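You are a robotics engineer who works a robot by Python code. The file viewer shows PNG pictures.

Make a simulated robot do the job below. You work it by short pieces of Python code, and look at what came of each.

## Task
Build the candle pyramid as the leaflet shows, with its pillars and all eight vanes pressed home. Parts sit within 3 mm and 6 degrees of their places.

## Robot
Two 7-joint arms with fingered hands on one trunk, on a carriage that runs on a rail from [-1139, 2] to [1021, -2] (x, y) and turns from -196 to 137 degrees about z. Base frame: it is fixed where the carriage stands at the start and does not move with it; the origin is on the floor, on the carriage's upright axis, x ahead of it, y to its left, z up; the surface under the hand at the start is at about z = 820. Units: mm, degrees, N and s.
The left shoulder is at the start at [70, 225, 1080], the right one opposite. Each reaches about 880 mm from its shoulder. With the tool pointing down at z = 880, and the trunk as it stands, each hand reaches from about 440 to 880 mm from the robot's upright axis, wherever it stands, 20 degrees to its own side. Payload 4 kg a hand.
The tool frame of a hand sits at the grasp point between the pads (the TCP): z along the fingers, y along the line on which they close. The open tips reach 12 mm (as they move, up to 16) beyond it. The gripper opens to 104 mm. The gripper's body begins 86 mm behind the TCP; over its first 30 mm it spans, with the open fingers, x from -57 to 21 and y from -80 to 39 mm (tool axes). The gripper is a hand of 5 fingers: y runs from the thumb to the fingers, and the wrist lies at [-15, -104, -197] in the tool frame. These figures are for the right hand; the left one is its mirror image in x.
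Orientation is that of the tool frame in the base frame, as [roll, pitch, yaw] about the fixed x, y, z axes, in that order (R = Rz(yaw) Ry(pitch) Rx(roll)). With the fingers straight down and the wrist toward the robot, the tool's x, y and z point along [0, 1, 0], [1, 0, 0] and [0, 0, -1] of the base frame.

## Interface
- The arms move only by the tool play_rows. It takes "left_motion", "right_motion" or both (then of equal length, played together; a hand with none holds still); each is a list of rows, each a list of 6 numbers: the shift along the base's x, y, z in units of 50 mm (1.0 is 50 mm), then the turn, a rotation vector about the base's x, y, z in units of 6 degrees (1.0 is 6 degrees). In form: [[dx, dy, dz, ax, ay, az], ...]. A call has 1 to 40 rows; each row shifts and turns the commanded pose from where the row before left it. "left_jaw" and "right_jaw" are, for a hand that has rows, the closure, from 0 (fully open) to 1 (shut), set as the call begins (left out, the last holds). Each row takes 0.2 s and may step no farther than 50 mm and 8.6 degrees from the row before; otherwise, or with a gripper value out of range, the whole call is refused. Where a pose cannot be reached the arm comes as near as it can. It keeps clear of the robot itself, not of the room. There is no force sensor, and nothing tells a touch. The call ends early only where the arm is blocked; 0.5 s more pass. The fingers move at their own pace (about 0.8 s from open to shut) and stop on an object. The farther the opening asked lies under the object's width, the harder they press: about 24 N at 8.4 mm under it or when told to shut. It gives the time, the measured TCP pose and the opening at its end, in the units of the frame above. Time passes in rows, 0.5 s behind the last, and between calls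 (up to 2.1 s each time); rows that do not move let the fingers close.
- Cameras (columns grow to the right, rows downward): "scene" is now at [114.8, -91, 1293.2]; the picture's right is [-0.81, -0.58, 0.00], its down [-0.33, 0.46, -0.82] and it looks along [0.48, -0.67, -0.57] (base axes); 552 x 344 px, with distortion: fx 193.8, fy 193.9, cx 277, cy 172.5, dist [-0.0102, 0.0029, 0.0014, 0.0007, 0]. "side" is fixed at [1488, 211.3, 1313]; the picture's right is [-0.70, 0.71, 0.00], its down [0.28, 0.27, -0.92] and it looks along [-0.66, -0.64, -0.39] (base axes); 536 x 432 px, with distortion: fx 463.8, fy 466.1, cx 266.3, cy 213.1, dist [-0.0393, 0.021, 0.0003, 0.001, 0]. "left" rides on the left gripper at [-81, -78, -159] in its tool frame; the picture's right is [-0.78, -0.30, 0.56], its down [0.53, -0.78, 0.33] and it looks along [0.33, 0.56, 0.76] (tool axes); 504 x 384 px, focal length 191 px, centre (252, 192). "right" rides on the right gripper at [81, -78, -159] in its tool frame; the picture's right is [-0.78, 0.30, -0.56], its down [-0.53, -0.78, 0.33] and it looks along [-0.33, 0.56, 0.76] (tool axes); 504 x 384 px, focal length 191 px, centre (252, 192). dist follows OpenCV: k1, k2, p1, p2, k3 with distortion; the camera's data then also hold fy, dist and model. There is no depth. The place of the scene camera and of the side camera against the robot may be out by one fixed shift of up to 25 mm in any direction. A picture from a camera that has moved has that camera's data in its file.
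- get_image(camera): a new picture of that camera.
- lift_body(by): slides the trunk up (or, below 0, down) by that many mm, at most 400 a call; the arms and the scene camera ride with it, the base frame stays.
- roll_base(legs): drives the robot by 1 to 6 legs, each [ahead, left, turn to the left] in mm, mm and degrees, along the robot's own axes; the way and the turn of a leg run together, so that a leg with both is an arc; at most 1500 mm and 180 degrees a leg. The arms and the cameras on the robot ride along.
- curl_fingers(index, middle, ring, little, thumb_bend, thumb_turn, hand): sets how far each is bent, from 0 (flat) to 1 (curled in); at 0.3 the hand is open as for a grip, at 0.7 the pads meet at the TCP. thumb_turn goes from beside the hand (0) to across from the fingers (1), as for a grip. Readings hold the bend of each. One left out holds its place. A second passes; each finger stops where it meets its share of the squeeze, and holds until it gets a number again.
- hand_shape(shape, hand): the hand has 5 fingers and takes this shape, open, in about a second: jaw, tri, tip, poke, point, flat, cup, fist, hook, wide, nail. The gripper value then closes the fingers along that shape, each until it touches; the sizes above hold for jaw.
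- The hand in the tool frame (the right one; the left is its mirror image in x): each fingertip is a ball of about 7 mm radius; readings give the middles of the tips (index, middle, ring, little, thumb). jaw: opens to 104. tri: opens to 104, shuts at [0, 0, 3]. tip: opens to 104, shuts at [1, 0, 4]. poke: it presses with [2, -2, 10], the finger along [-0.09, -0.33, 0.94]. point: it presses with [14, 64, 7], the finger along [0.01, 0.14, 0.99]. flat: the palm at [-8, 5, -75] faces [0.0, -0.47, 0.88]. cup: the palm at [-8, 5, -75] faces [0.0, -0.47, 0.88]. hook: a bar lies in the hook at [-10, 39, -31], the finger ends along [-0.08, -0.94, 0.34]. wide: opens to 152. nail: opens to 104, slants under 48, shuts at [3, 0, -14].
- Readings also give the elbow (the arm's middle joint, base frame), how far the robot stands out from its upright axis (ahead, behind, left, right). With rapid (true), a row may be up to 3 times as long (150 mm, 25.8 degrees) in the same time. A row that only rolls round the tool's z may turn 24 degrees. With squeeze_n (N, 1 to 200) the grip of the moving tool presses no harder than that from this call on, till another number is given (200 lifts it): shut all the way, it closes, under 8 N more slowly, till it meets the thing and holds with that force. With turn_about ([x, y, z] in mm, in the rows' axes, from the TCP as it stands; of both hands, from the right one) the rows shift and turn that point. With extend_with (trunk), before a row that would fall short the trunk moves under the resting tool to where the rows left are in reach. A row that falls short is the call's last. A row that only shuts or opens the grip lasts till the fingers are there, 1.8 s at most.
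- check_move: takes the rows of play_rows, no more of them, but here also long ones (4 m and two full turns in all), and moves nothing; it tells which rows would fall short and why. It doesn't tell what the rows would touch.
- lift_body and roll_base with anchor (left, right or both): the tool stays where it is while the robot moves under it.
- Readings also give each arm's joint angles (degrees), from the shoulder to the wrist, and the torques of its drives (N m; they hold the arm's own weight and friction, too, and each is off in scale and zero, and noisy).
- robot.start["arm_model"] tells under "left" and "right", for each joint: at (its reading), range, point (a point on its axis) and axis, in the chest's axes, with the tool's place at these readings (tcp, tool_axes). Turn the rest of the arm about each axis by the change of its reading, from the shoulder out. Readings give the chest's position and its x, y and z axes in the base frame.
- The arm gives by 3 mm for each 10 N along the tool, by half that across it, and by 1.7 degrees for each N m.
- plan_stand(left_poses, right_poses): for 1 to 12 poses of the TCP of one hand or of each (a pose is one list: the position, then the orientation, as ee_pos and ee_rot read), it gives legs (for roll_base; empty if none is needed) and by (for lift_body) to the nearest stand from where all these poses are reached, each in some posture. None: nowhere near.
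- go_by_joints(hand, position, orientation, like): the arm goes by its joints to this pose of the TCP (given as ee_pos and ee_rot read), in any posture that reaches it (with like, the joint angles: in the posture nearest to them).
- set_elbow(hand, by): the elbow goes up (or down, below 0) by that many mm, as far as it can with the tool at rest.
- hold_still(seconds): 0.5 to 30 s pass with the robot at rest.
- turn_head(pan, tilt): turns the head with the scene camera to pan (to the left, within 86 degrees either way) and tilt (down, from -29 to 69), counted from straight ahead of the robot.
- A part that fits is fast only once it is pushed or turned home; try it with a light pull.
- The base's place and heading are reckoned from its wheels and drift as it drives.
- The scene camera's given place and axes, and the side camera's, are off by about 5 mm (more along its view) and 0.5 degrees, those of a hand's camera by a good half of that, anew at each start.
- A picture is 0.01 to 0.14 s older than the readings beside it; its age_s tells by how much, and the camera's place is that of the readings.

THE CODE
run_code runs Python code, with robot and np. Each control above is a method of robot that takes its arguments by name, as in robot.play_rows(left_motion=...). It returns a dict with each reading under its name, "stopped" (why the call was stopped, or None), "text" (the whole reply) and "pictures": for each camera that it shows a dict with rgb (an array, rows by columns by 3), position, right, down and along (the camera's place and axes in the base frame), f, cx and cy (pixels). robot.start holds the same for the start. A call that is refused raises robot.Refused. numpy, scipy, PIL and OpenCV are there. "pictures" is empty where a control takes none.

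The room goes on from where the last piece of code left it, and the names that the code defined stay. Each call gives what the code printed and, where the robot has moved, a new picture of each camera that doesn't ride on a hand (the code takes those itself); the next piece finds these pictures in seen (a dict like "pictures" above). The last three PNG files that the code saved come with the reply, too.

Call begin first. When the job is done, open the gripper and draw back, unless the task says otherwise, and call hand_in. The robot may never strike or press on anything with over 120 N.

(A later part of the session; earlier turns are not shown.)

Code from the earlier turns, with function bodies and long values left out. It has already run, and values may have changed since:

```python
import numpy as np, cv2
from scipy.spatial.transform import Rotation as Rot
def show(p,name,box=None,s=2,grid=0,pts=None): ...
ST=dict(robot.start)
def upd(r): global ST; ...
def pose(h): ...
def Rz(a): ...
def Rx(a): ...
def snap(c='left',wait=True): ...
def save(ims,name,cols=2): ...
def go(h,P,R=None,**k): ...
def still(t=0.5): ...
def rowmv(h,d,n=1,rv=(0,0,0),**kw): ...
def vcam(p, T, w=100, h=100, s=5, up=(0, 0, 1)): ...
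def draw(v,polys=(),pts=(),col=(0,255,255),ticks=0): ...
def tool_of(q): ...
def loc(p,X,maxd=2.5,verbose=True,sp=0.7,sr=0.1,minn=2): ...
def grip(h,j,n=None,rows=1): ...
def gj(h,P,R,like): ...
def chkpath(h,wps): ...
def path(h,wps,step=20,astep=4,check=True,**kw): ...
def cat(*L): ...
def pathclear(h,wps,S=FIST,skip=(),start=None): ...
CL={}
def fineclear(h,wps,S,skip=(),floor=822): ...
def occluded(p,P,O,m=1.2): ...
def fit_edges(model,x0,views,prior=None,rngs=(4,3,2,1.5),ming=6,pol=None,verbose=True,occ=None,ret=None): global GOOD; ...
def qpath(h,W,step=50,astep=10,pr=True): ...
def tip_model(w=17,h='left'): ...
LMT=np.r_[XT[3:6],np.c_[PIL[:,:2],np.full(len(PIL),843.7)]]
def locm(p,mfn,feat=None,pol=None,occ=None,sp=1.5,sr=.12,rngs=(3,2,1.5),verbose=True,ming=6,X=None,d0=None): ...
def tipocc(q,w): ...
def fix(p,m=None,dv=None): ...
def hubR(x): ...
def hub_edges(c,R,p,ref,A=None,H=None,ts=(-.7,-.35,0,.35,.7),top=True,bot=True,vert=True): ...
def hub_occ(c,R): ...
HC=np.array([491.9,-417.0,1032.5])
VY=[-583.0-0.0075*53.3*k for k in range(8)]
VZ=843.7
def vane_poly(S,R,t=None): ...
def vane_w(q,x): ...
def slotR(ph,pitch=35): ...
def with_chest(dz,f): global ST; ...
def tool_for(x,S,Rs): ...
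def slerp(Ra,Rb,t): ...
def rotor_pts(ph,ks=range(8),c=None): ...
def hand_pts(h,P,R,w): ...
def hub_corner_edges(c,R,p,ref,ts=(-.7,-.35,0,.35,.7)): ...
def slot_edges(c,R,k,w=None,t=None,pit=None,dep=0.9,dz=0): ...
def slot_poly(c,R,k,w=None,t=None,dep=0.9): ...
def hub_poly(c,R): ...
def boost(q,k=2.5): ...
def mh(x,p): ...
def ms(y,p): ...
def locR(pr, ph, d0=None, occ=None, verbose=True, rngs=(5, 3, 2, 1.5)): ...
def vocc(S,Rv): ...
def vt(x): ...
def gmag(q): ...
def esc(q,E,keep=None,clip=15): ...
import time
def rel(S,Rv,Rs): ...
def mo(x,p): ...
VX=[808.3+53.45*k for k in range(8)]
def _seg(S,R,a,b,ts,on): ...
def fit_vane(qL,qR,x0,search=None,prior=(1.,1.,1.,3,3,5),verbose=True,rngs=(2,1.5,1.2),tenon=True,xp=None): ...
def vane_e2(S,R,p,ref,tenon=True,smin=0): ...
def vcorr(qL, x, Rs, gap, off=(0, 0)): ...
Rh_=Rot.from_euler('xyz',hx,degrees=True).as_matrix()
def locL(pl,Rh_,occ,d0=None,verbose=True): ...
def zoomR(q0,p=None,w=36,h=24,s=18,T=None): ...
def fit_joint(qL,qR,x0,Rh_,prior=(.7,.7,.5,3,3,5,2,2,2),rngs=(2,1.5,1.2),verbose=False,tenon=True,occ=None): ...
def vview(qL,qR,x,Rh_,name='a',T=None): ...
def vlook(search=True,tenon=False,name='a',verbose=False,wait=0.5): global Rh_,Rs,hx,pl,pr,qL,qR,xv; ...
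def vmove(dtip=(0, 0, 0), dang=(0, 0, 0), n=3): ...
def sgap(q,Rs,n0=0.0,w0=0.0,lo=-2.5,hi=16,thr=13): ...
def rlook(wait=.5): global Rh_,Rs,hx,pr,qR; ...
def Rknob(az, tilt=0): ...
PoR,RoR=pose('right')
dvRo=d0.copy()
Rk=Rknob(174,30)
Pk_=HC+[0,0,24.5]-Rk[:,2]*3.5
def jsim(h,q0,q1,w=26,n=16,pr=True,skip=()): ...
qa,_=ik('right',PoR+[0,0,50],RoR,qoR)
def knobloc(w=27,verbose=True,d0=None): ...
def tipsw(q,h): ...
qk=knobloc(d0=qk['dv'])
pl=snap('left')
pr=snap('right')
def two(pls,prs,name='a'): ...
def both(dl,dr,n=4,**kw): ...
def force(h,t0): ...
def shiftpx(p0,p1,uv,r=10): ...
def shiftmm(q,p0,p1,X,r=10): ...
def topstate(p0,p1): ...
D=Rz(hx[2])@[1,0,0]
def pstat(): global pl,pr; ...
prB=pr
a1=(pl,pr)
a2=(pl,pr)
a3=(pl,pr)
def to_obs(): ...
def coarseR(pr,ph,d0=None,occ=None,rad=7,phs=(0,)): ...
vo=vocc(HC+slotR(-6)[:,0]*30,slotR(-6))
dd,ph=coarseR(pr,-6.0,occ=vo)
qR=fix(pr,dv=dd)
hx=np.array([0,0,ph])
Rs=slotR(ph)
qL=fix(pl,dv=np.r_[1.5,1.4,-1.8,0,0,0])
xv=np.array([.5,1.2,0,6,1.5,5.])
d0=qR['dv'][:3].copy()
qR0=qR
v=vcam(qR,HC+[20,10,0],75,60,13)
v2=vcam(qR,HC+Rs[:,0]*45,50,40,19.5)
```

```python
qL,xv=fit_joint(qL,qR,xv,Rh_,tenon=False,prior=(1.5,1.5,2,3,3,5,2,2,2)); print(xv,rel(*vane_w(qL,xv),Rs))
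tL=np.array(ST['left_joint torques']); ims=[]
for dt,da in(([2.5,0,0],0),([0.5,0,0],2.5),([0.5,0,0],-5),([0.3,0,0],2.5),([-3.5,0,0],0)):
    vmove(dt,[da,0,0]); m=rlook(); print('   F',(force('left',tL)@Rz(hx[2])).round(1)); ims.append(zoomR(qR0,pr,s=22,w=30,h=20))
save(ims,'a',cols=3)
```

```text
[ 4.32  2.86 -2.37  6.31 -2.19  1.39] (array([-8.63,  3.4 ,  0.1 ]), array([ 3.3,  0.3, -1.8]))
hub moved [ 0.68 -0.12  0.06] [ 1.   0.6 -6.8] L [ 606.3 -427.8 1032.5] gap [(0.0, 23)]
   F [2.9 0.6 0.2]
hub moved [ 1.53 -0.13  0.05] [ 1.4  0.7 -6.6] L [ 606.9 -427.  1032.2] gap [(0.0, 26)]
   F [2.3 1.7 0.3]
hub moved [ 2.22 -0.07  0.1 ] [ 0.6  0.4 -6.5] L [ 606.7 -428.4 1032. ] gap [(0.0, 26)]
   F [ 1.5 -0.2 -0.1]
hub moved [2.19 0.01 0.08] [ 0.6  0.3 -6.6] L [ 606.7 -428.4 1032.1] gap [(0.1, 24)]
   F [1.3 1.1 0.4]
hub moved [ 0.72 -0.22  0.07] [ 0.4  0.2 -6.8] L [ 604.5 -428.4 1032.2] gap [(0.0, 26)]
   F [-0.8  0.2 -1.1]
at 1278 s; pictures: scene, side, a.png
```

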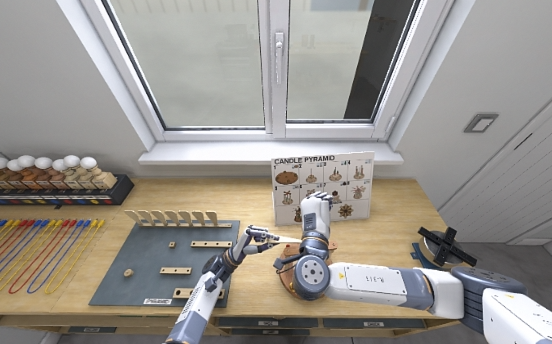

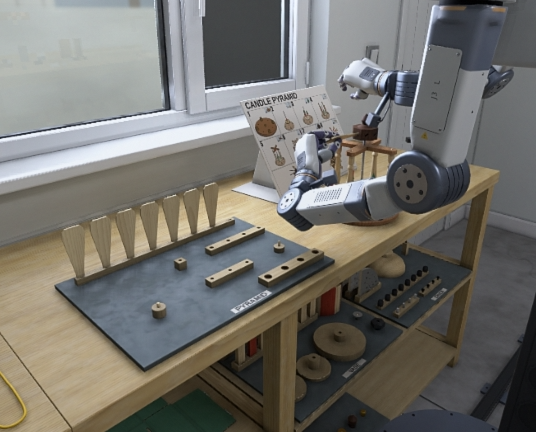

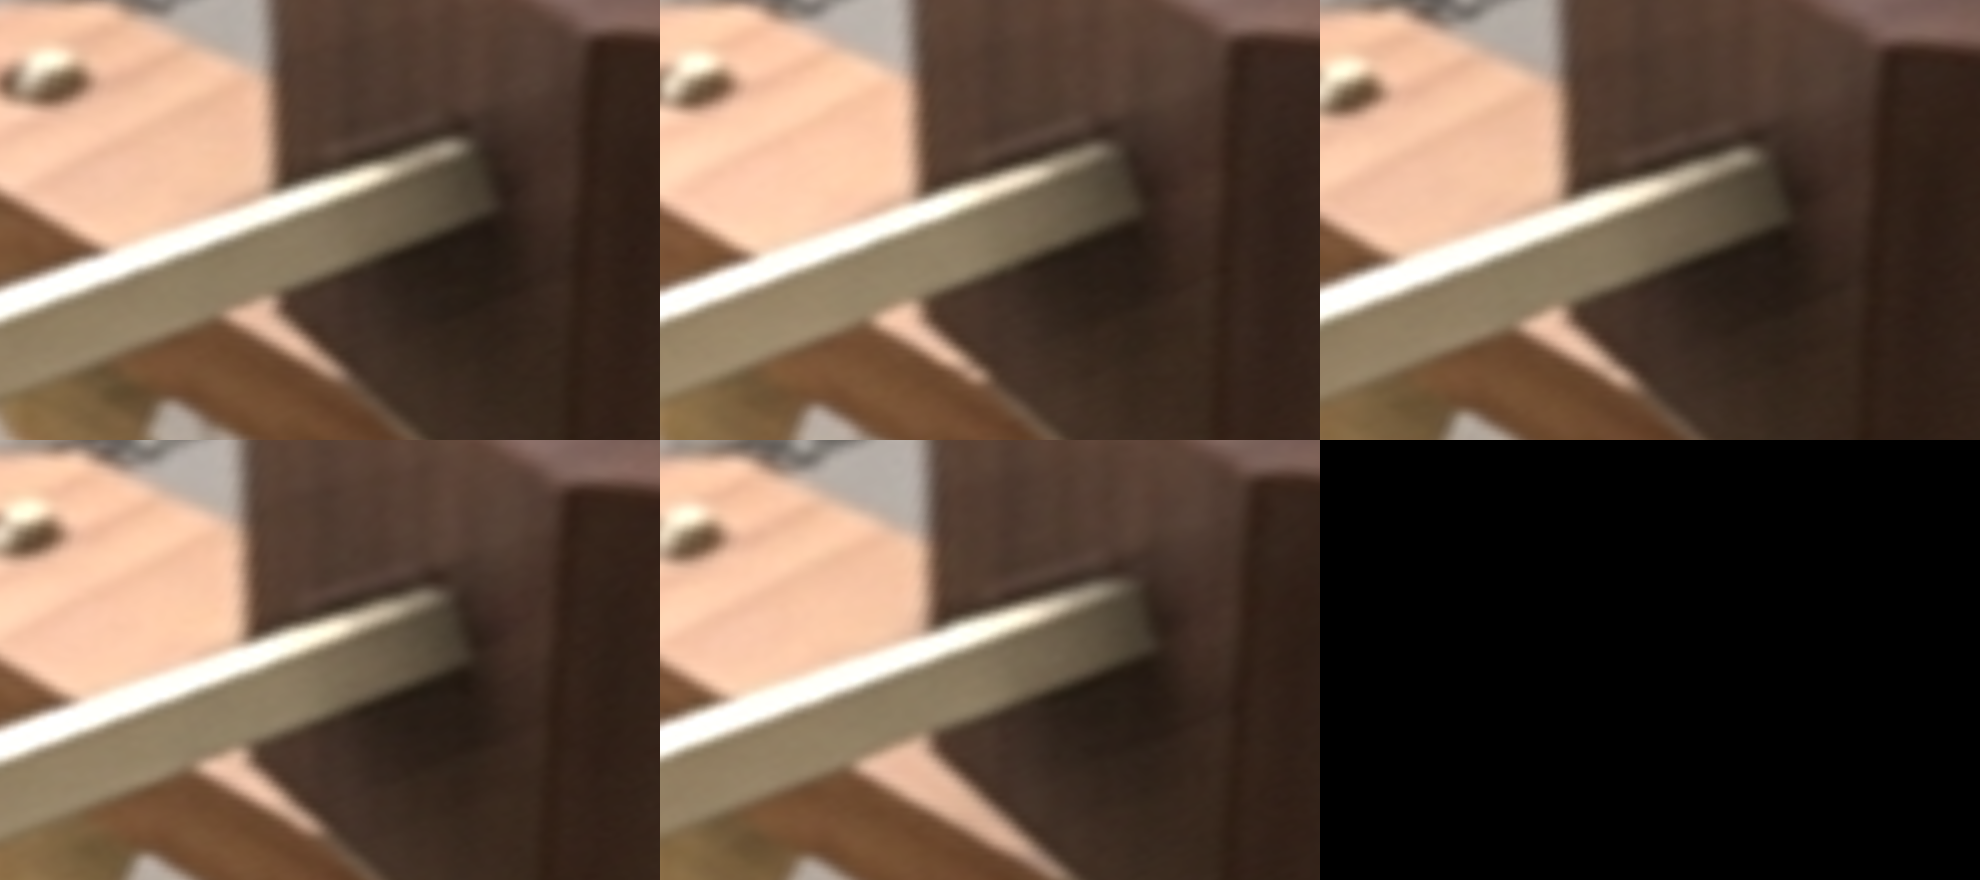

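```python
PLseat,RLseat=pose('left')
grip('left',0.78,200); m=rlook(); 
rowmv('left',pose('left')[1][:,2]*-45,5); m=rlook(); still(2.0); m=rlook(0)
CL['lefth']=hand_pts('left',*pose('left'),17)
WK=[(PoR+[0,0,30],RoR),(np.array([450,-480,1150.]),slerp(RoR,Rk,.5)),(Pk_+[0,0,60],Rk),(Pk_+[0,0,35],Rk)]
print(fineclear('right',WK,tip_model(26,'right')),pathclear('right',WK,skip=('rotor','tt')),chkpath('right',WK)[:300]); qpath('right',WK); print(ST['right_joint angles'])
save([show(pr,None,s=1.9),show(snap('left'),None,s=1.9)],'a')
```

```text
gap 24.0 tips [[0.7, 18.7, 4.2], [9.1, -3.7, -49.5], [25.0, -6.5, -56.3], [37.6, -8.7, -62.5], [0.6, -18.6, 3.1]]
hub moved [-2.58 -0.36 -0.15] [ 0.7  1.5 -8.5] L [ 606.2 -428.6 1033. ] gap [(0.1, 21)]
hub moved [-2.12 -1.77 -0.  ] [  2.    0.7 -10.1] L [ 649.1 -429.4 1029.6] gap [(10.3, 117)]
hub moved [1.24 2.45 1.8 ] [ 3.6 -0.1 -9.4] L [ 648.9 -429.4 1029.6] gap [(1.4, 38), (3.4, 14), (6.4, 16), (9.4, 58)]
((19.3, 'hub', [0.0, 26.0, 4.0]), [492.0, -419.0, 1095.0]) (79.8, 'P0', 1, array([ 492., -419., 1095.])) every row is in reach
right fingertips at the last pose, as now bent (base frame): [[505.0, -419.0, 1091.0], [484.0, -450.0, 1131.0], [479.0, -468.0, 1130.0], [477.0, -480.0, 1131.0], [475.0, -416.0, 1092.0]]
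[ 464. -499. 1150.] [  37.   31.  -83.  123.  -50. -102.   43.]
[ 461. -496. 1150.] [ 38.  36. -80. 129. -39. -96.  42.]
[ 459. -493. 1150.] [ 40.  41. -76. 134. -25. -91.  40.]
[ 457. -489. 1150.] [ 42.  46. -72. 137. -11. -84.  39.]
[ 455. -486. 1150.] [ 45.  51. -69. 137.   6. -76.  36.]
[ 452. -483. 1150.] [ 49.  56. -66. 136.  22. -67.  31.]
[ 450. -480. 1150.] [ 53.  59. -66. 132.  40. -60.  22.]
[ 457. -470. 1145.] [ 56.  59. -67. 128.  56. -57.  13.]
[ 464. -460. 1140.] [ 59.  58. -68. 123.  71. -56.   2.]
[ 471. -449. 1135.] [ 60.  56. -69. 118.  85. -58.  -8.]
[ 478. -439. 1130.] [ 60.  53. -69. 111.  97. -62. -17.]
[ 485. -429. 1125.] [ 60.  49. -69. 105. 106. -68. -25.]
[ 492. -419. 1120.] [ 60.  45. -70.  98. 113. -75. -30.]
[ 492. -419. 1095.] [ 58.  44. -71.  96. 112. -74. -33.]
[35.5, 30.7, -84.5, 118.7, -51.9, -100.1, 47.0]
at 1284 s; pictures: scene, side, a.png
```

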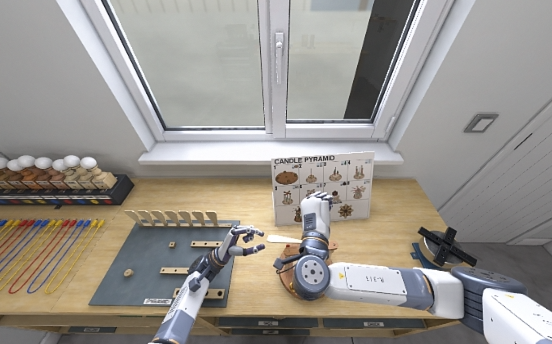

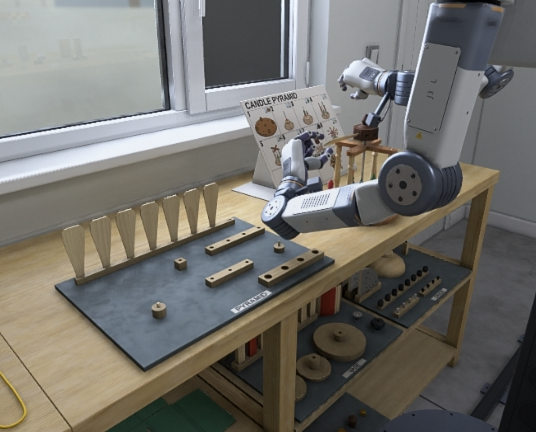

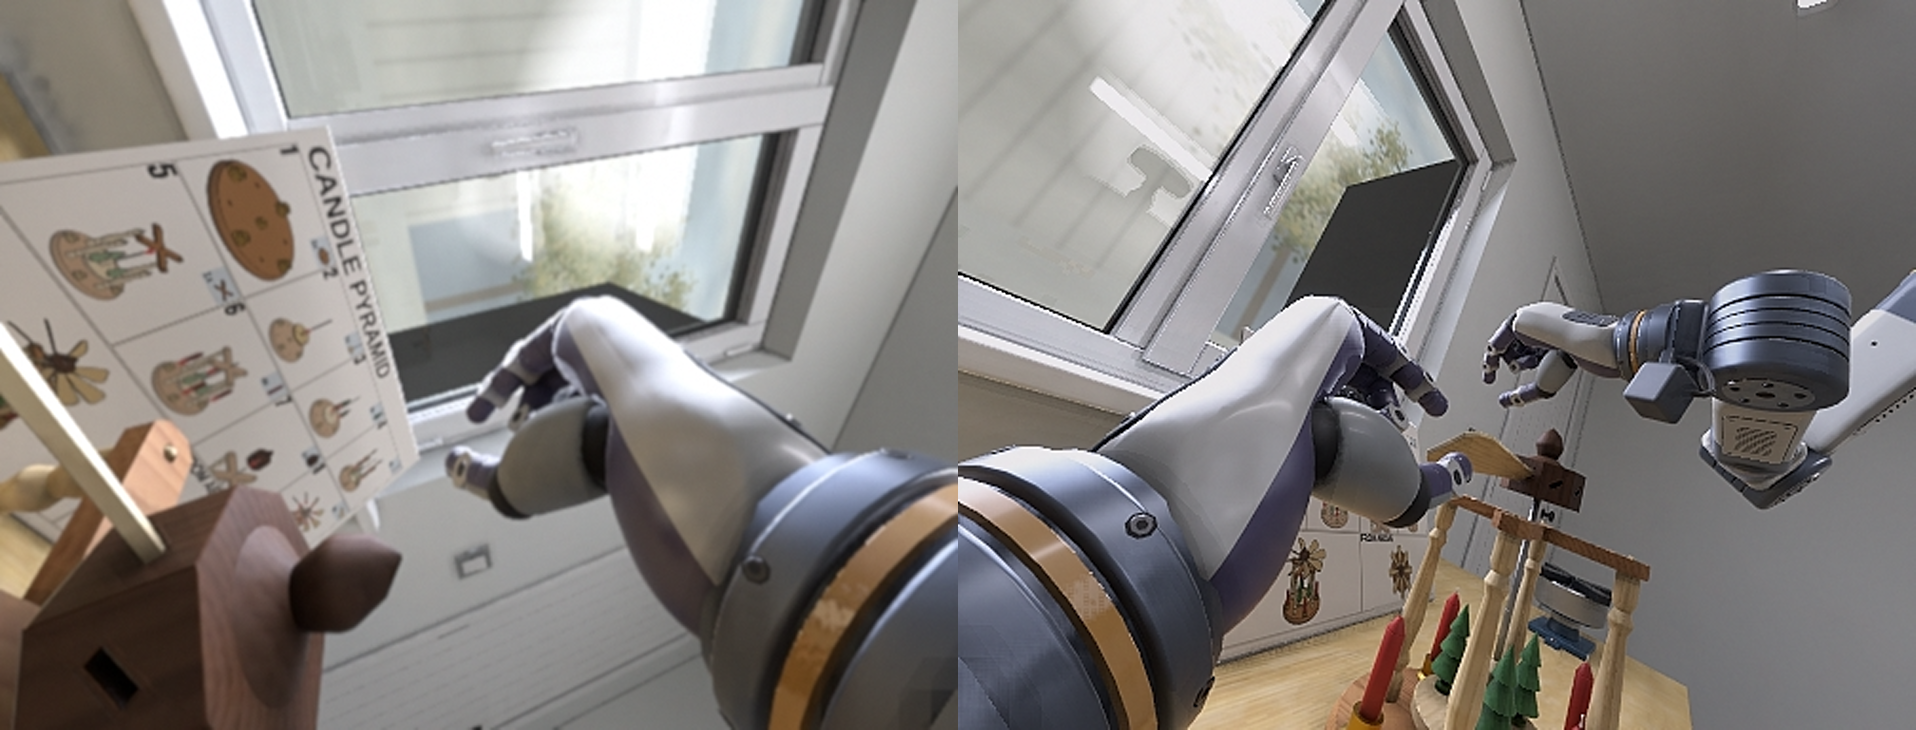

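```python
NV=[0]
def hubfind(ph,phs=np.arange(-12,13,3),ks=None,d0_=None,rad=6):
    global pr,qR,hx,Rh_,Rs
    pr=snap('right'); ks=NV if ks is None else ks
    vo=np.concatenate([np.zeros((0,4))]+[vocc(HC+slotR(ph+45*k)[:,0]*30,slotR(ph+45*k)) for k in ks])
    dd,p2=coarseR(pr,ph,d0=d0_,occ=vo if len(vo) else None,phs=phs,rad=rad)
    for it in range(2):
        vo=np.concatenate([np.array([[0,0,0,1.]])]+[vocc(HC+slotR(p2+45*k)[:,0]*30,slotR(p2+45*k)) for k in ks])
        qR,hx=locR(pr,p2,d0=dd,occ=vo,verbose=it==1,rngs=(3,2,1.5)); dd=qR['dv']; p2=hx[2]
    Rh_=Rot.from_euler('xyz',hx,degrees=True).as_matrix(); Rs=Rh_@Rx(35); print('hub',hx.round(1),'dv',dd[:3].round(1))
def hubshow():
    v=vcam(qR,HC+[20,10,0],90,70,11); v['rgb']=np.clip(v['rgb']*1.5,0,255).astype(np.uint8)
    return draw(v,hub_poly(HC,Rh_)[:2]+[slot_poly(HC,Rh_,k,dep=0) for k in(0,1)]+sum([vane_poly(HC+Rh_@slotR(45*k)[:,0]*30,Rh_@slotR(45*k)) for k in NV],[]))
t=time.time(); hubfind(-12,d0_=np.r_[d0,0,0,0]); a=hubshow(); print(time.time()-t)
still(4); hubfind(hx[2],phs=[-3,0,3],d0_=qR['dv']); save([a,hubshow()],'a')
```

```text
fit [ 491.9  -417.   1032.5     0.61    2.94   -8.73] sd [0.09 0.12 0.08 0.1  0.09 0.14] ['41/75 med 0.12']
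hub [ 0.6  2.9 -8.7] dv [-4.8  2.5  0.8]
4.697044372558594
fit [ 491.89 -416.99 1032.49    0.71    2.97   -8.83] sd [0.09 0.12 0.07 0.1  0.09 0.14] ['41/75 med 0.12']
hub [ 0.7  3.  -8.8] dv [-4.8  2.5  0.8]
at 1288 s; pictures: scene, side, a.png
```

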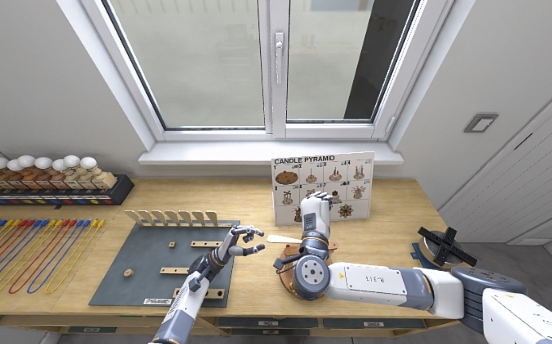

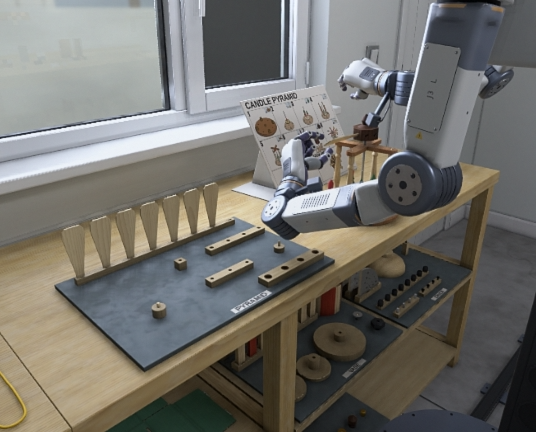

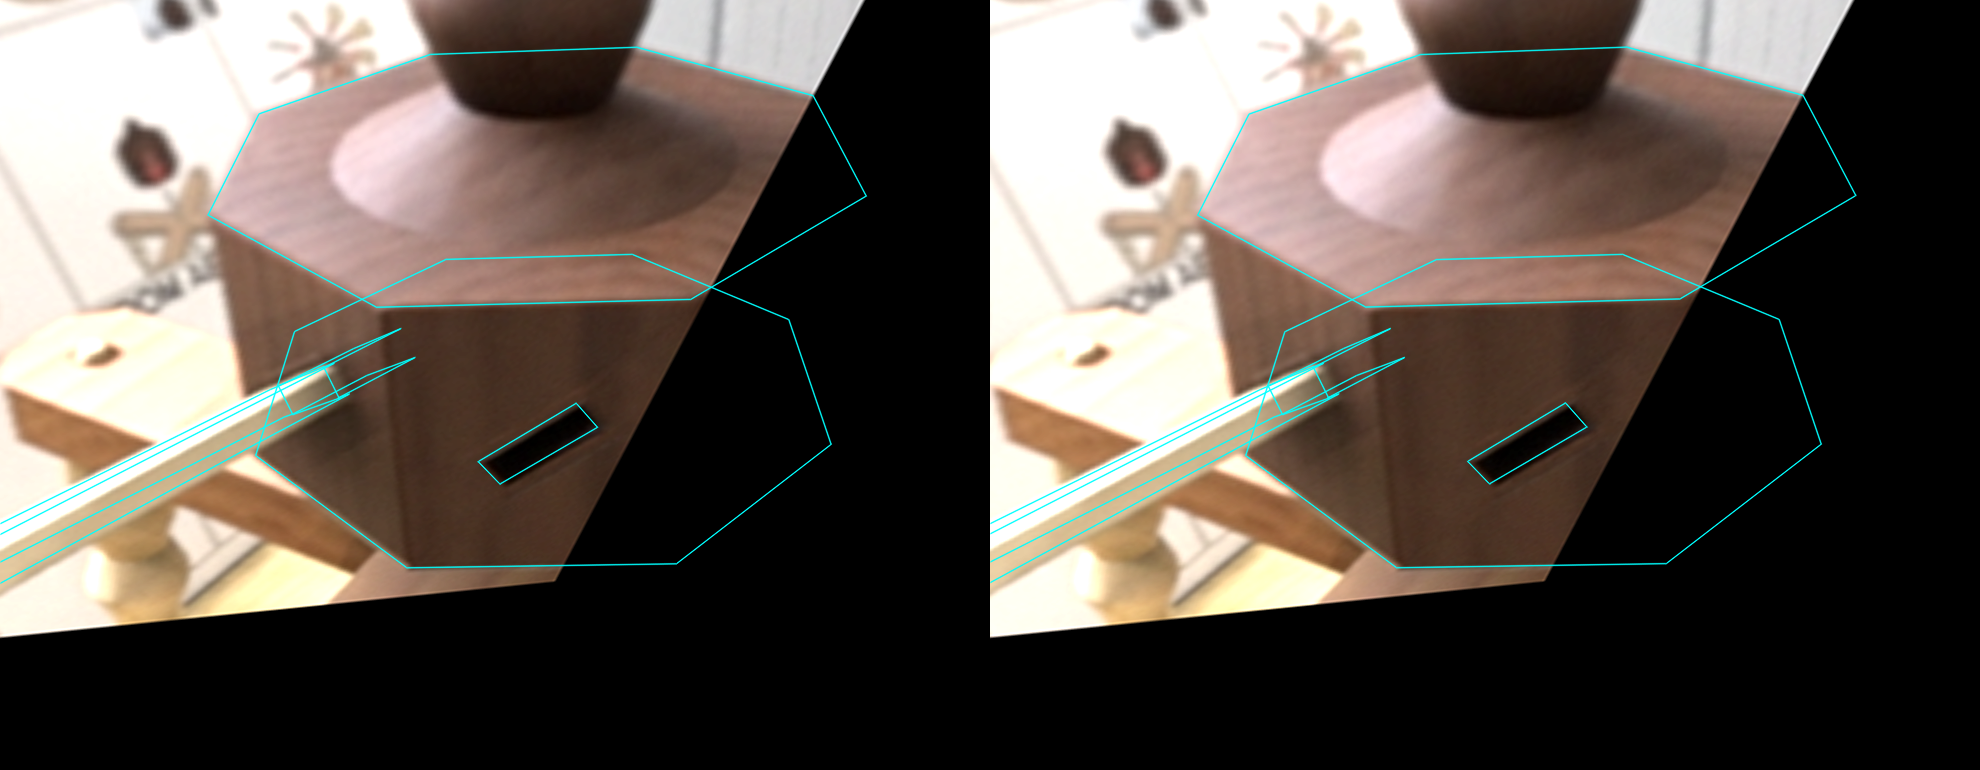

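```python
def locR(pr,ph,d0=None,occ=None,verbose=True,rngs=(4,3,2,1.5),tilt=None):
    q=fix(pr,dv=d0); tilt=hx[:2] if tilt is None else tilt; x0=np.r_[HC,tilt,ph]; ref=(HC,hubR(x0)); O=hub_occ(*ref); O=O if occ is None else np.r_[O,occ]
    def mh(x,p):
        c,R=x[:3],hubR(x); return cat(hub_edges(c,R,p,ref),hub_corner_edges(c,R,p,ref))
    x=fit_edges(mh,x0,[boost(q)],prior=[3,3,3,2,2,3],rngs=rngs,occ=O,ming=4,verbose=verbose)
    d=q['dv'].copy(); d[:3]+=HC-x[:3]; return fix(pr,dv=d),x[3:]
def rotor_occ(R,ks): return np.concatenate([np.array([[0,0,0,1.]])]+[vocc(HC+R@slotR(45*k)[:,0]*30,R@slotR(45*k)) for k in ks])
def knobloc(w=27,verbose=False,d0=None,zb=-0.3):
    p=snap('right'); href=(HC,Rh_); O=np.r_[tipocc(fix(p),w),hub_occ(HC,Rh_)]
    q=fix(p); E=hub_edges(HC,Rh_,q,href); k=~occluded(q,E[0],O)
    if d0 is None:
        best=max((esc(q,(E[0]+[i,j,0],E[1]+[i,j,0],E[2]+[i,j,0]),k,clip=40),i,j) for i in np.arange(-8,8.1,1) for j in np.arange(-8,8.1,1)); d0=np.array([-best[1],-best[2],0,0,0,0.])
    q=locm(p,lambda q: hub_edges(HC,Rh_,q,href),None,None,O,verbose=verbose,sp=5,sr=.01,rngs=(2,1.5,1.2),d0=d0)
    a=HC+[0,0,14]-q['position']; d=q['dv'].copy(); d[:3]+=a*(zb-d[2])/a[2]; return fix(p,dv=d)
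def knobshow(name='a'):
    T=tipsw(qk,'right'); pl=snap('left')
    save([draw(vcam(qk,HC+[0,0,20],130,100,7.4),hub_poly(HC,Rh_)[:1],pts=T),vcam(fix(pl),HC+[0,0,20],130,100,7.4)['rgb']],name)
def to_knob():
    global qk
    path('right',WK,step=25,astep=6,right_jaw=0.6); still(0.5)
    K=HC+Rh_[:,2]*24.5-Rk[:,2]*3.5
    qk=knobloc(); e=K-tool_of(qk)[0]; print('knob err',e.round(1),qk['dv'][:3].round(1))
    rowmv('right',e+[0,0,2.5],6); still(0.5); qk=knobloc(d0=qk['dv']); e=K-tool_of(qk)[0]; print('knob err',e.round(1),qk['dv'][:3].round(1))
    rowmv('right',e*.9,3); still(0.4); qk=knobloc(d0=qk['dv']); e=K-tool_of(qk)[0]; print('knob err',e.round(1),qk['dv'][:3].round(1),pose('right')[0])
to_knob(); knobshow()
```

```text
right at [ 491.6 -420.2 1095.6] err [-0.12 -1.46  0.57] q [53.4, 42.6, -64.6, 95.5, 108.2, -77.0, -31.3] elbow [153.1, -286.4, 1260.4] tips [[0.4, 28.2, 3.8], [-9.3, -3.6, -47.5], [0.3, -29.5, 3.0]]
knob err [  7.   -0.5 -34.4] [-5.5 -0.  -0.3]
knob err [-0.  -1.7 -2.3] [-5.5  1.9 -0.3]
Traceback (most recent call last):
  File "code340", line 25, in <module>
    to_knob(); knobshow()
    ~~~~~~~^^
  File "code340", line 24, in to_knob
    rowmv('right',e*.9,3); still(0.4); qk=knobloc(d0=qk['dv']); e=K-tool_of(qk)[0]; print('knob err',e.round(1),qk['dv'][:3].round(1),pose('right')[0])
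                           ~~~~~^^^^^
  File "code17", line 17, in still
    def still(t=0.5): return upd(robot.hold_still(seconds=t))
                                 ~~~~~~~~~~~~~~~~^^^^^^^^^^^
Refused: 0.4 is not a number from 0.5 to 30
at 1296 s; pictures: scene, side
```

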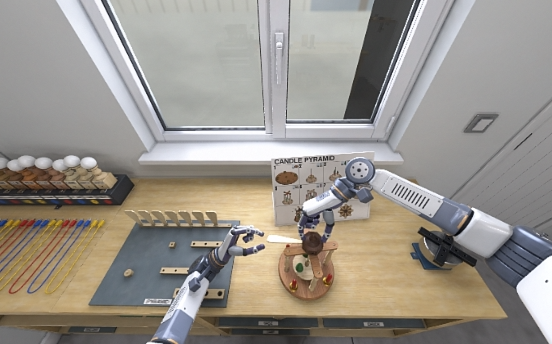

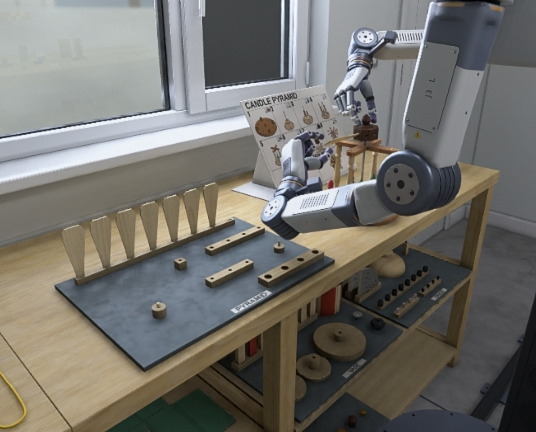

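```python
def to_knob(go_=True):
    global qk
    if go_: path('right',WK,step=25,astep=6,right_jaw=0.6); still(0.5)
    K=HC+Rh_[:,2]*24.5-Rk[:,2]*3.5
    qk=knobloc(); e=K-tool_of(qk)[0]; print('knob err',e.round(1),qk['dv'][:3].round(1))
    if e[2]<-10: rowmv('right',e+[0,0,2.5],6); still(0.5); qk=knobloc(d0=qk['dv']); e=K-tool_of(qk)[0]; print('knob err',e.round(1),qk['dv'][:3].round(1))
    for i in range(2):
        if np.linalg.norm(e)<1.0: break
        rowmv('right',e*.8,3); still(0.5); qk=knobloc(d0=qk['dv']); e=K-tool_of(qk)[0]; print('knob err',e.round(1),qk['dv'][:3].round(1),pose('right')[0])
to_knob(False); knobshow()
def index_rows(deg,n=12):
    P,R=pose('right'); c=P+R[:,2]*3.5; rows=[]; Pp=P
    for i in range(1,n+1):
        Pn=c+Rz(deg*i/n)@(P-c); rows.append(list(map(float,np.r_[(Pn-Pp)/50,0,0,deg/n/6]))); Pp=Pn
    return rows
print(robot.check_move(right_motion=index_rows(-42))['text'][:300])
```

```text
knob err [ 1.1 -0.1 -1. ] [-5.3  0.8 -0.3]
knob err [-0.4  0.1  0.5] [-5.1  1.7 -0.3] [ 499.4 -420.9 1059.8]
every row is in reach
right fingertips at the last pose, as now bent (base frame): [[518.0, -441.0, 1056.0], [472.0, -439.0, 1096.0], [457.0, -449.0, 1095.0], [446.0, -457.0, 1095.0], [480.0, -398.0, 1057.0]]
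at 1298 s; pictures: scene, side, a.png
```

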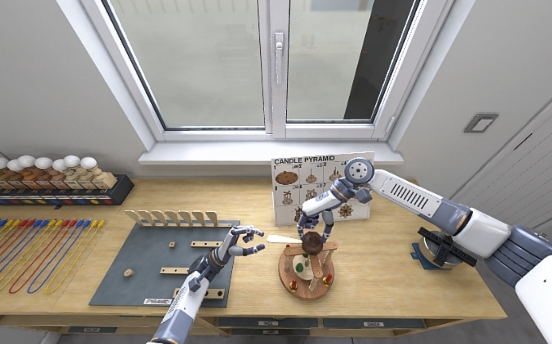

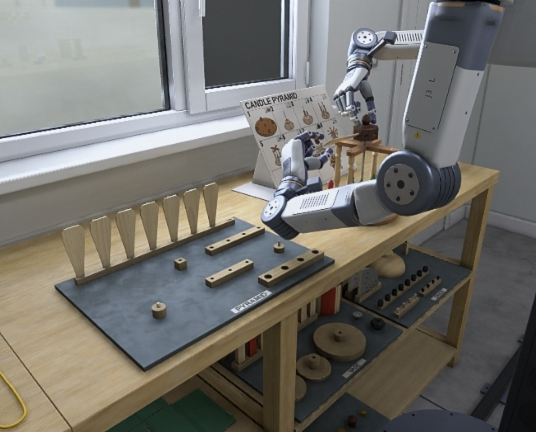

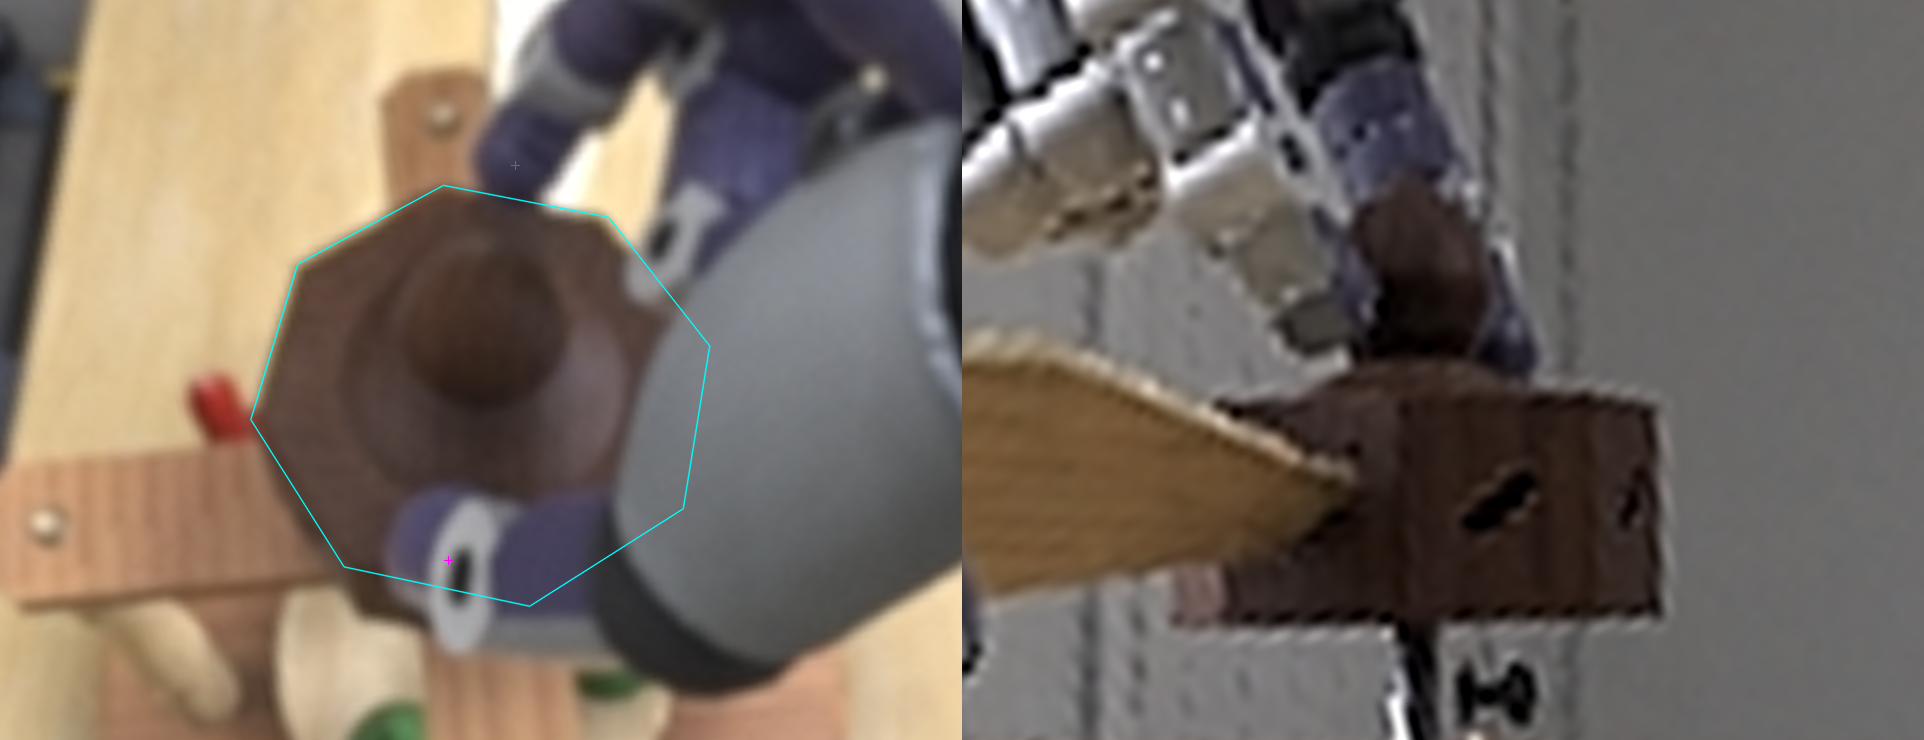

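```python
def index(deg,pre=(0,0,0),close=True):
    if close: grip('right',0.76,5); grip('right',1.0,5); still(0.5)
    if np.linalg.norm(pre)>0: rowmv('right',pre,2)
    P0=pose('right')[0]; upd(robot.play_rows(right_motion=index_rows(deg,14))); still(0.6); print('indexed',(pose('right')[0]-P0).round(1),ST['right_fingertips'][0],ST['right_fingertips'][4])
    a=snap('left'); grip('right',0.62,200); still(0.5); b=snap('left'); return a,b
a,b=index(-42.5,pre=(-1.5,0,0))
def to_obs(off=(0,0,0)):
    P0,R0=pose('right'); off=np.array(off,float)
    W=[(P0+[0,0,45],R0),(np.array([455,-475,1150.])+off,slerp(R0,RoR,.5)),(PoR+off+[0,0,30],RoR),(PoR+off,RoR)]
    c=fineclear('right',W[:1]+W[1:],tip_model(26,'right'),skip=('hub',)); print(c)
    path('right',W,step=25,astep=6); still(0.6)
OFF=np.array([3.5,-0.5,0])
to_obs(OFF); NV=[-1]; hx=np.array([2,2,-6.]); hubfind(-6,d0_=np.r_[-3,3,0.6,0,0,0],phs=np.arange(-6,7,3))
save([hubshow()]+[vcam(fix(p),HC+[0,0,20],130,100,7.4)['rgb'] for p in(a,b)],'a')
```

```text
gap 28.6 tips [[0.3, 20.0, 4.2], [-8.9, -4.4, -54.6], [-25.1, -7.2, -62.1], [-36.8, -8.5, -66.7], [0.4, -23.9, 3.2]]
gap 28.6 tips [[0.3, 20.0, 4.2], [-8.7, -3.0, -56.3], [-25.4, -5.8, -63.9], [-35.0, -6.4, -68.6], [0.4, -23.9, 3.2]]
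indexed [-2.3  2.9  0.1] [-0.1, 20.6, 3.6] [0.3, -23.3, 3.0]
gap 39.5 tips [[0.3, 26.8, 3.5], [-9.3, -4.4, -47.0], [-24.9, -7.2, -56.3], [-36.2, -8.2, -61.5], [-0.5, -28.5, 3.0]]
((16.3, 'rotor', [0.0, 26.0, 4.0]), [495.0, -420.0, 1065.0])
right at [ 469.6 -498.5 1120.3] err [2.5 0.9 0.7] q [35.0, 29.6, -83.6, 118.2, -52.5, -100.1, 46.3] elbow [221.4, -251.5, 1162.5] tips [[0.3, 26.8, 3.5], [-9.3, -4.4, -47.0], [-0.5, -28.5, 3.0]]
fit [ 491.92 -416.98 1032.51    4.29    1.25   -3.16] sd [0.11 0.16 0.1  0.1  0.09 0.16] ['41/75 med 0.14']
hub [ 4.3  1.3 -3.2] dv [-8.5  5.1  0.2]
at 1312 s; pictures: scene, side, a.png
```

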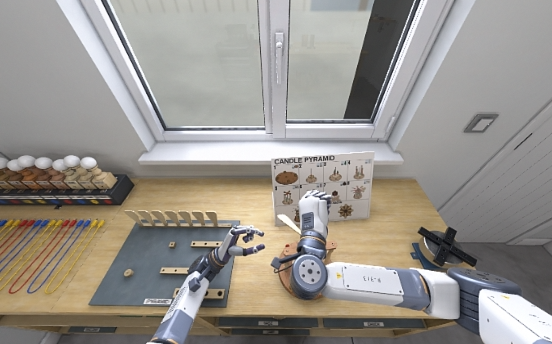

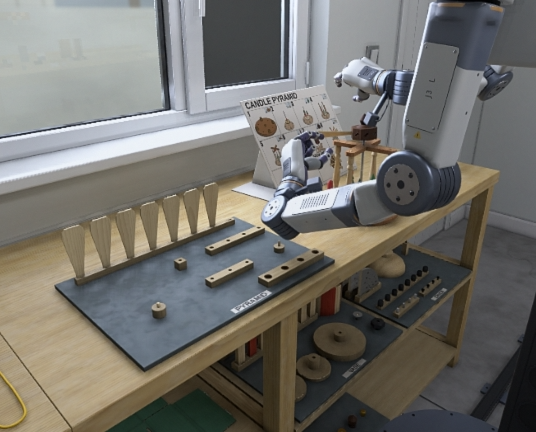

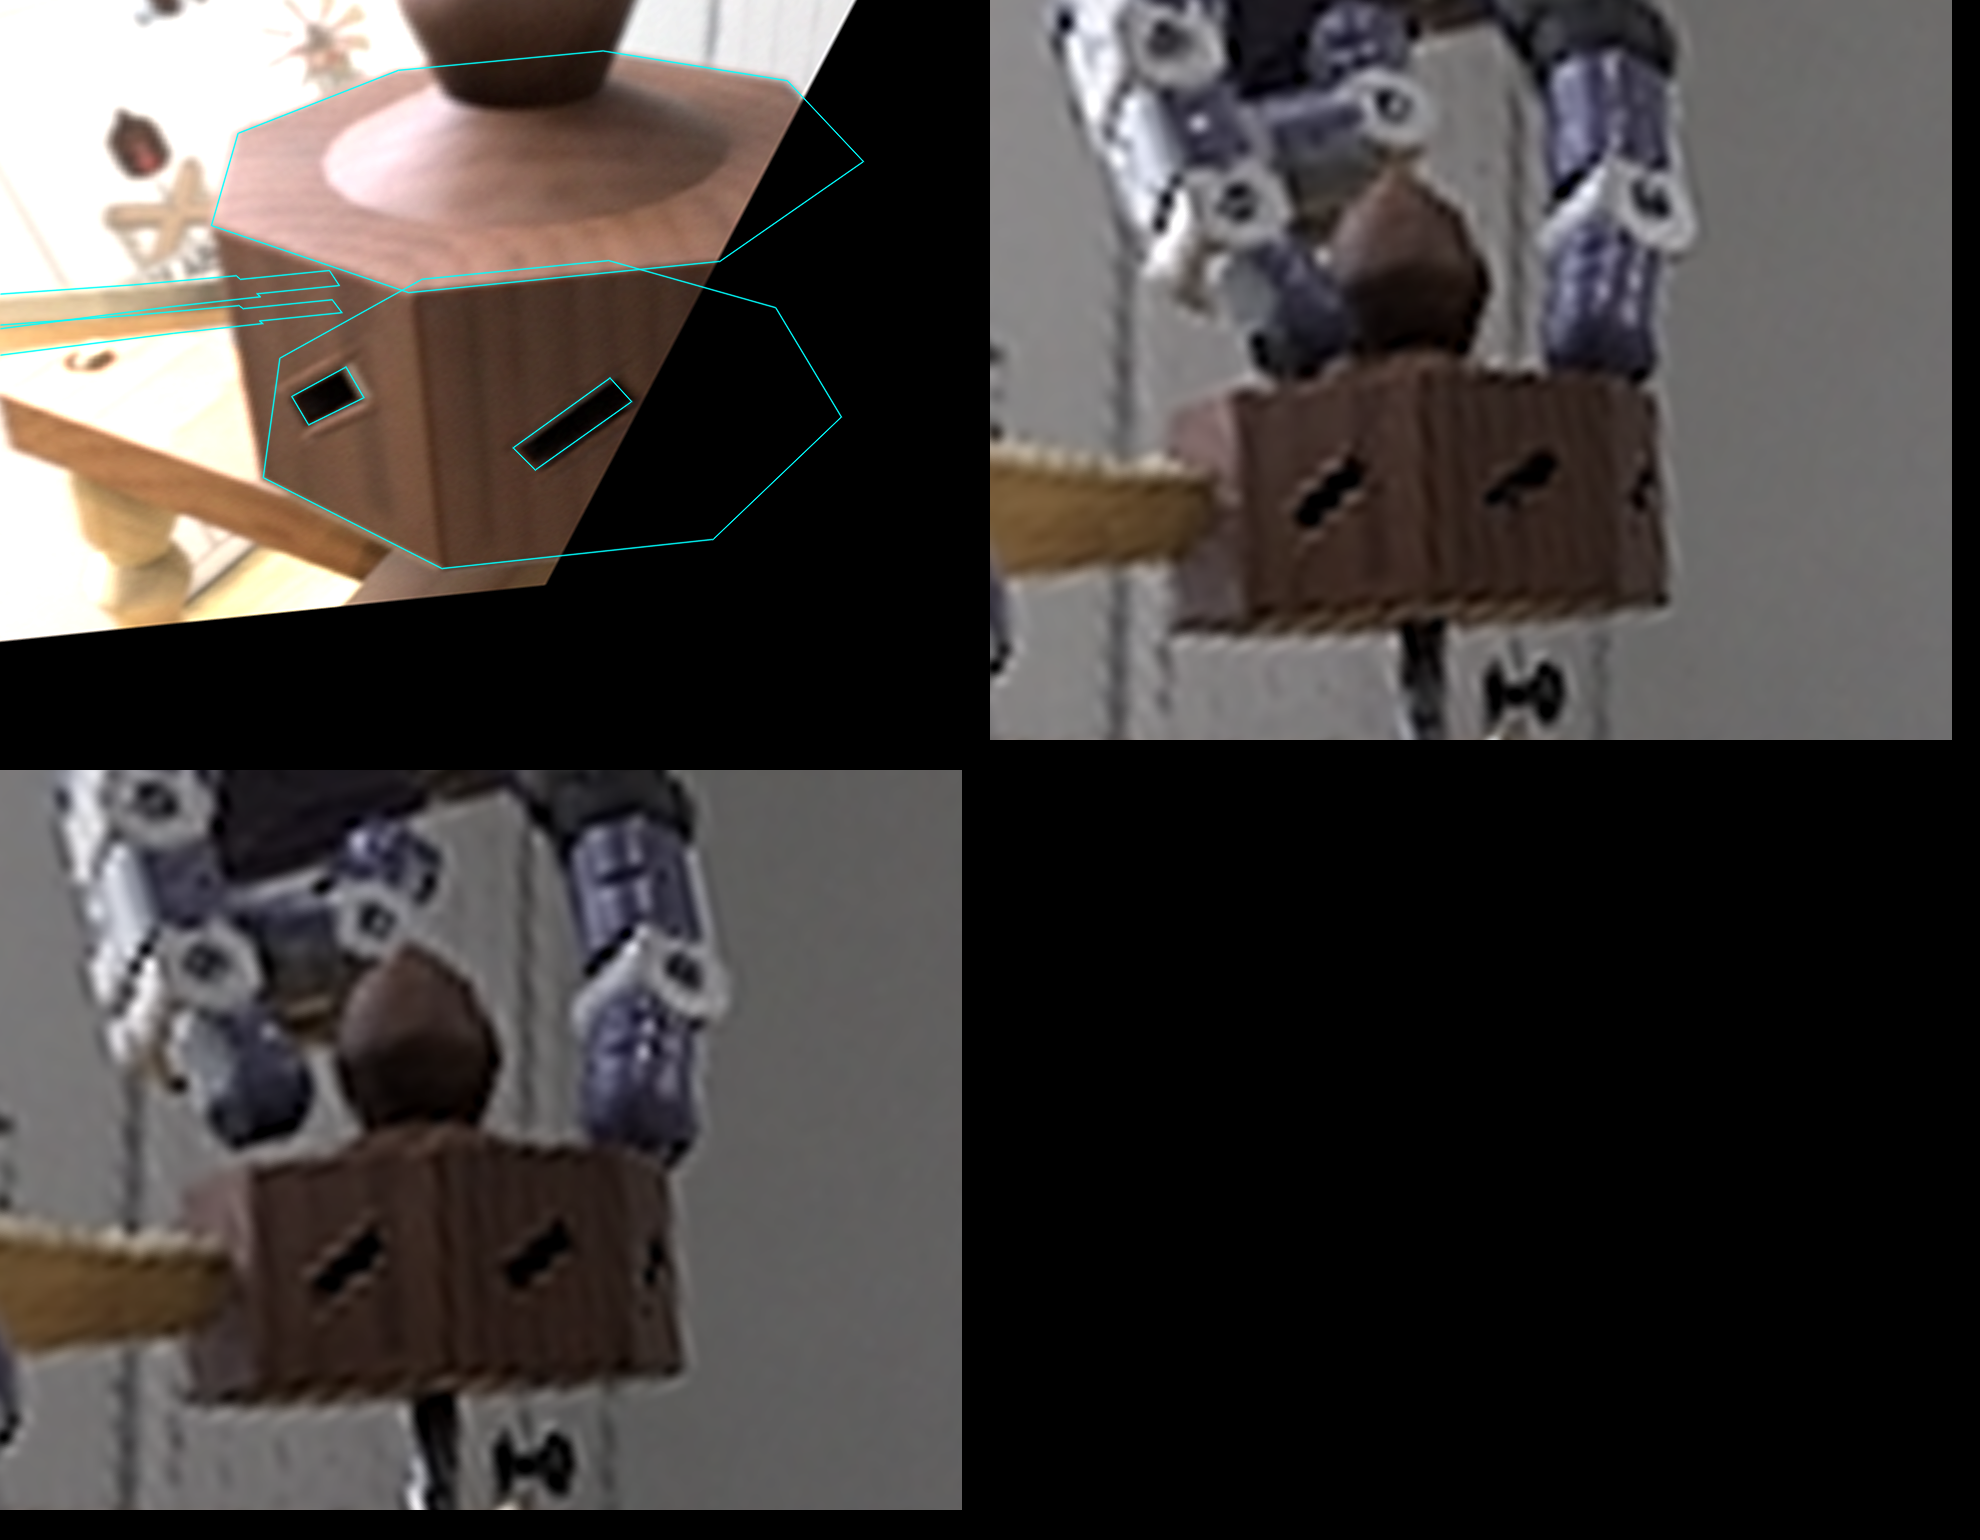

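```python
RRACK=np.array([[0,0,1.],[-1,0,0],[0,-1,0]]).T
XG=np.array([0.3,0.6,3.4,5.3,0.5,5.0])
def ltool(X=None):
    p=snap('left'); q=loc(p,LMT if X is None else X,verbose=False,maxd=3,sp=1.5); return q
def pick(k,close=True):
    global xv,qp
    S=np.array([VX[k-1],VY[k-1],VZ]); Pk,Rp=tool_for(XG,S,RRACK); P0,R0=pose('left')
    CL.pop('vane%d'%k,None)
    W=[(P0+[15,0,15],R0),(np.array([730,-460,1080.]),slerp(R0,Rp,.5)),(np.array([790+(Pk[0]-808)*.5,-530,1070.]),Rp),(Pk+[0,0,80],Rp),(Pk+[0,0,38],Rp)]
    c=fineclear('left',W,tip_model(18,'left'),skip=('lefth',)); c2=pathclear('left',W[:-1],skip=('rotor',)); print(c,c2)
    assert c[0][0]>5 and c2[0]>5
    path('left',W,step=30,astep=7,left_jaw=0.78); still(0.5)
    qp=ltool(); e=Pk-tool_of(qp)[0]; print('hover',e.round(1),qp['dv'][:3].round(1)); assert np.abs(e[:2]).max()<6
    rowmv('left',e,6); still(0.5); qp=ltool(); e=Pk-tool_of(qp)[0]; print('down',e.round(1))
    if np.linalg.norm(e[:2])>0.8: rowmv('left',e*.8,2); still(0.5); qp=ltool(); e=Pk-tool_of(qp)[0]; print('trim',e.round(1))
    v=vcam(qp,S+[0,0,70],70,70,9); ims=[draw(v,vane_poly(S,RRACK)[1:])]
    if close:
        grip('left',0.92,7); grip('left',1.0,7); still(0.6); ims.append(vcam(fix(snap('left'),dv=qp['dv']),S+[0,0,70],70,70,9)['rgb'])
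        rowmv('left',[0,0,10],5); rowmv('left',[0,0,25],4); ims.append(vcam(fix(snap('left'),dv=qp['dv']),S+[0,0,105],70,70,9)['rgb'])
    save(ims,'a',cols=3); xv=XG.copy()
CL['rotor']=rotor_pts(hx[2],ks=NV)
pick(2)
```

```text
((35.2, 'vane3', [-0.0, 18.0, 4.0]), [861.0, -583.0, 966.0]) (23.2, 'hub', 6, array([ 664., -429., 1045.]))
left at [ 862.4 -581.7  963.9] err [ 0.99  0.82 -2.13] q [13.0, 26.6, -19.0, 96.5, 11.3, -61.5, 28.6] elbow [962.9, -157.6, 1111.3] tips [[0.0, 18.2, 4.0], [9.7, -3.0, -47.0], [0.6, -18.6, 3.1]]
hover [  0.   -0.5 -36.4] [ 0.4  1.4 -0. ]
down [-0.3  0.3  0.5]
gap 6.5 tips [[-0.7, 10.5, 3.9], [9.7, -3.5, -47.3], [25.3, -8.0, -54.9], [35.6, -8.9, -61.8], [0.0, -11.7, 3.1]]
gap 0.0 tips [[-0.6, 6.0, 4.0], [8.9, -2.6, -52.3], [24.3, -6.7, -60.8], [36.3, -6.7, -65.6], [0.4, -6.7, 2.5]]
at 1326 s; pictures: scene, side, a.png
```

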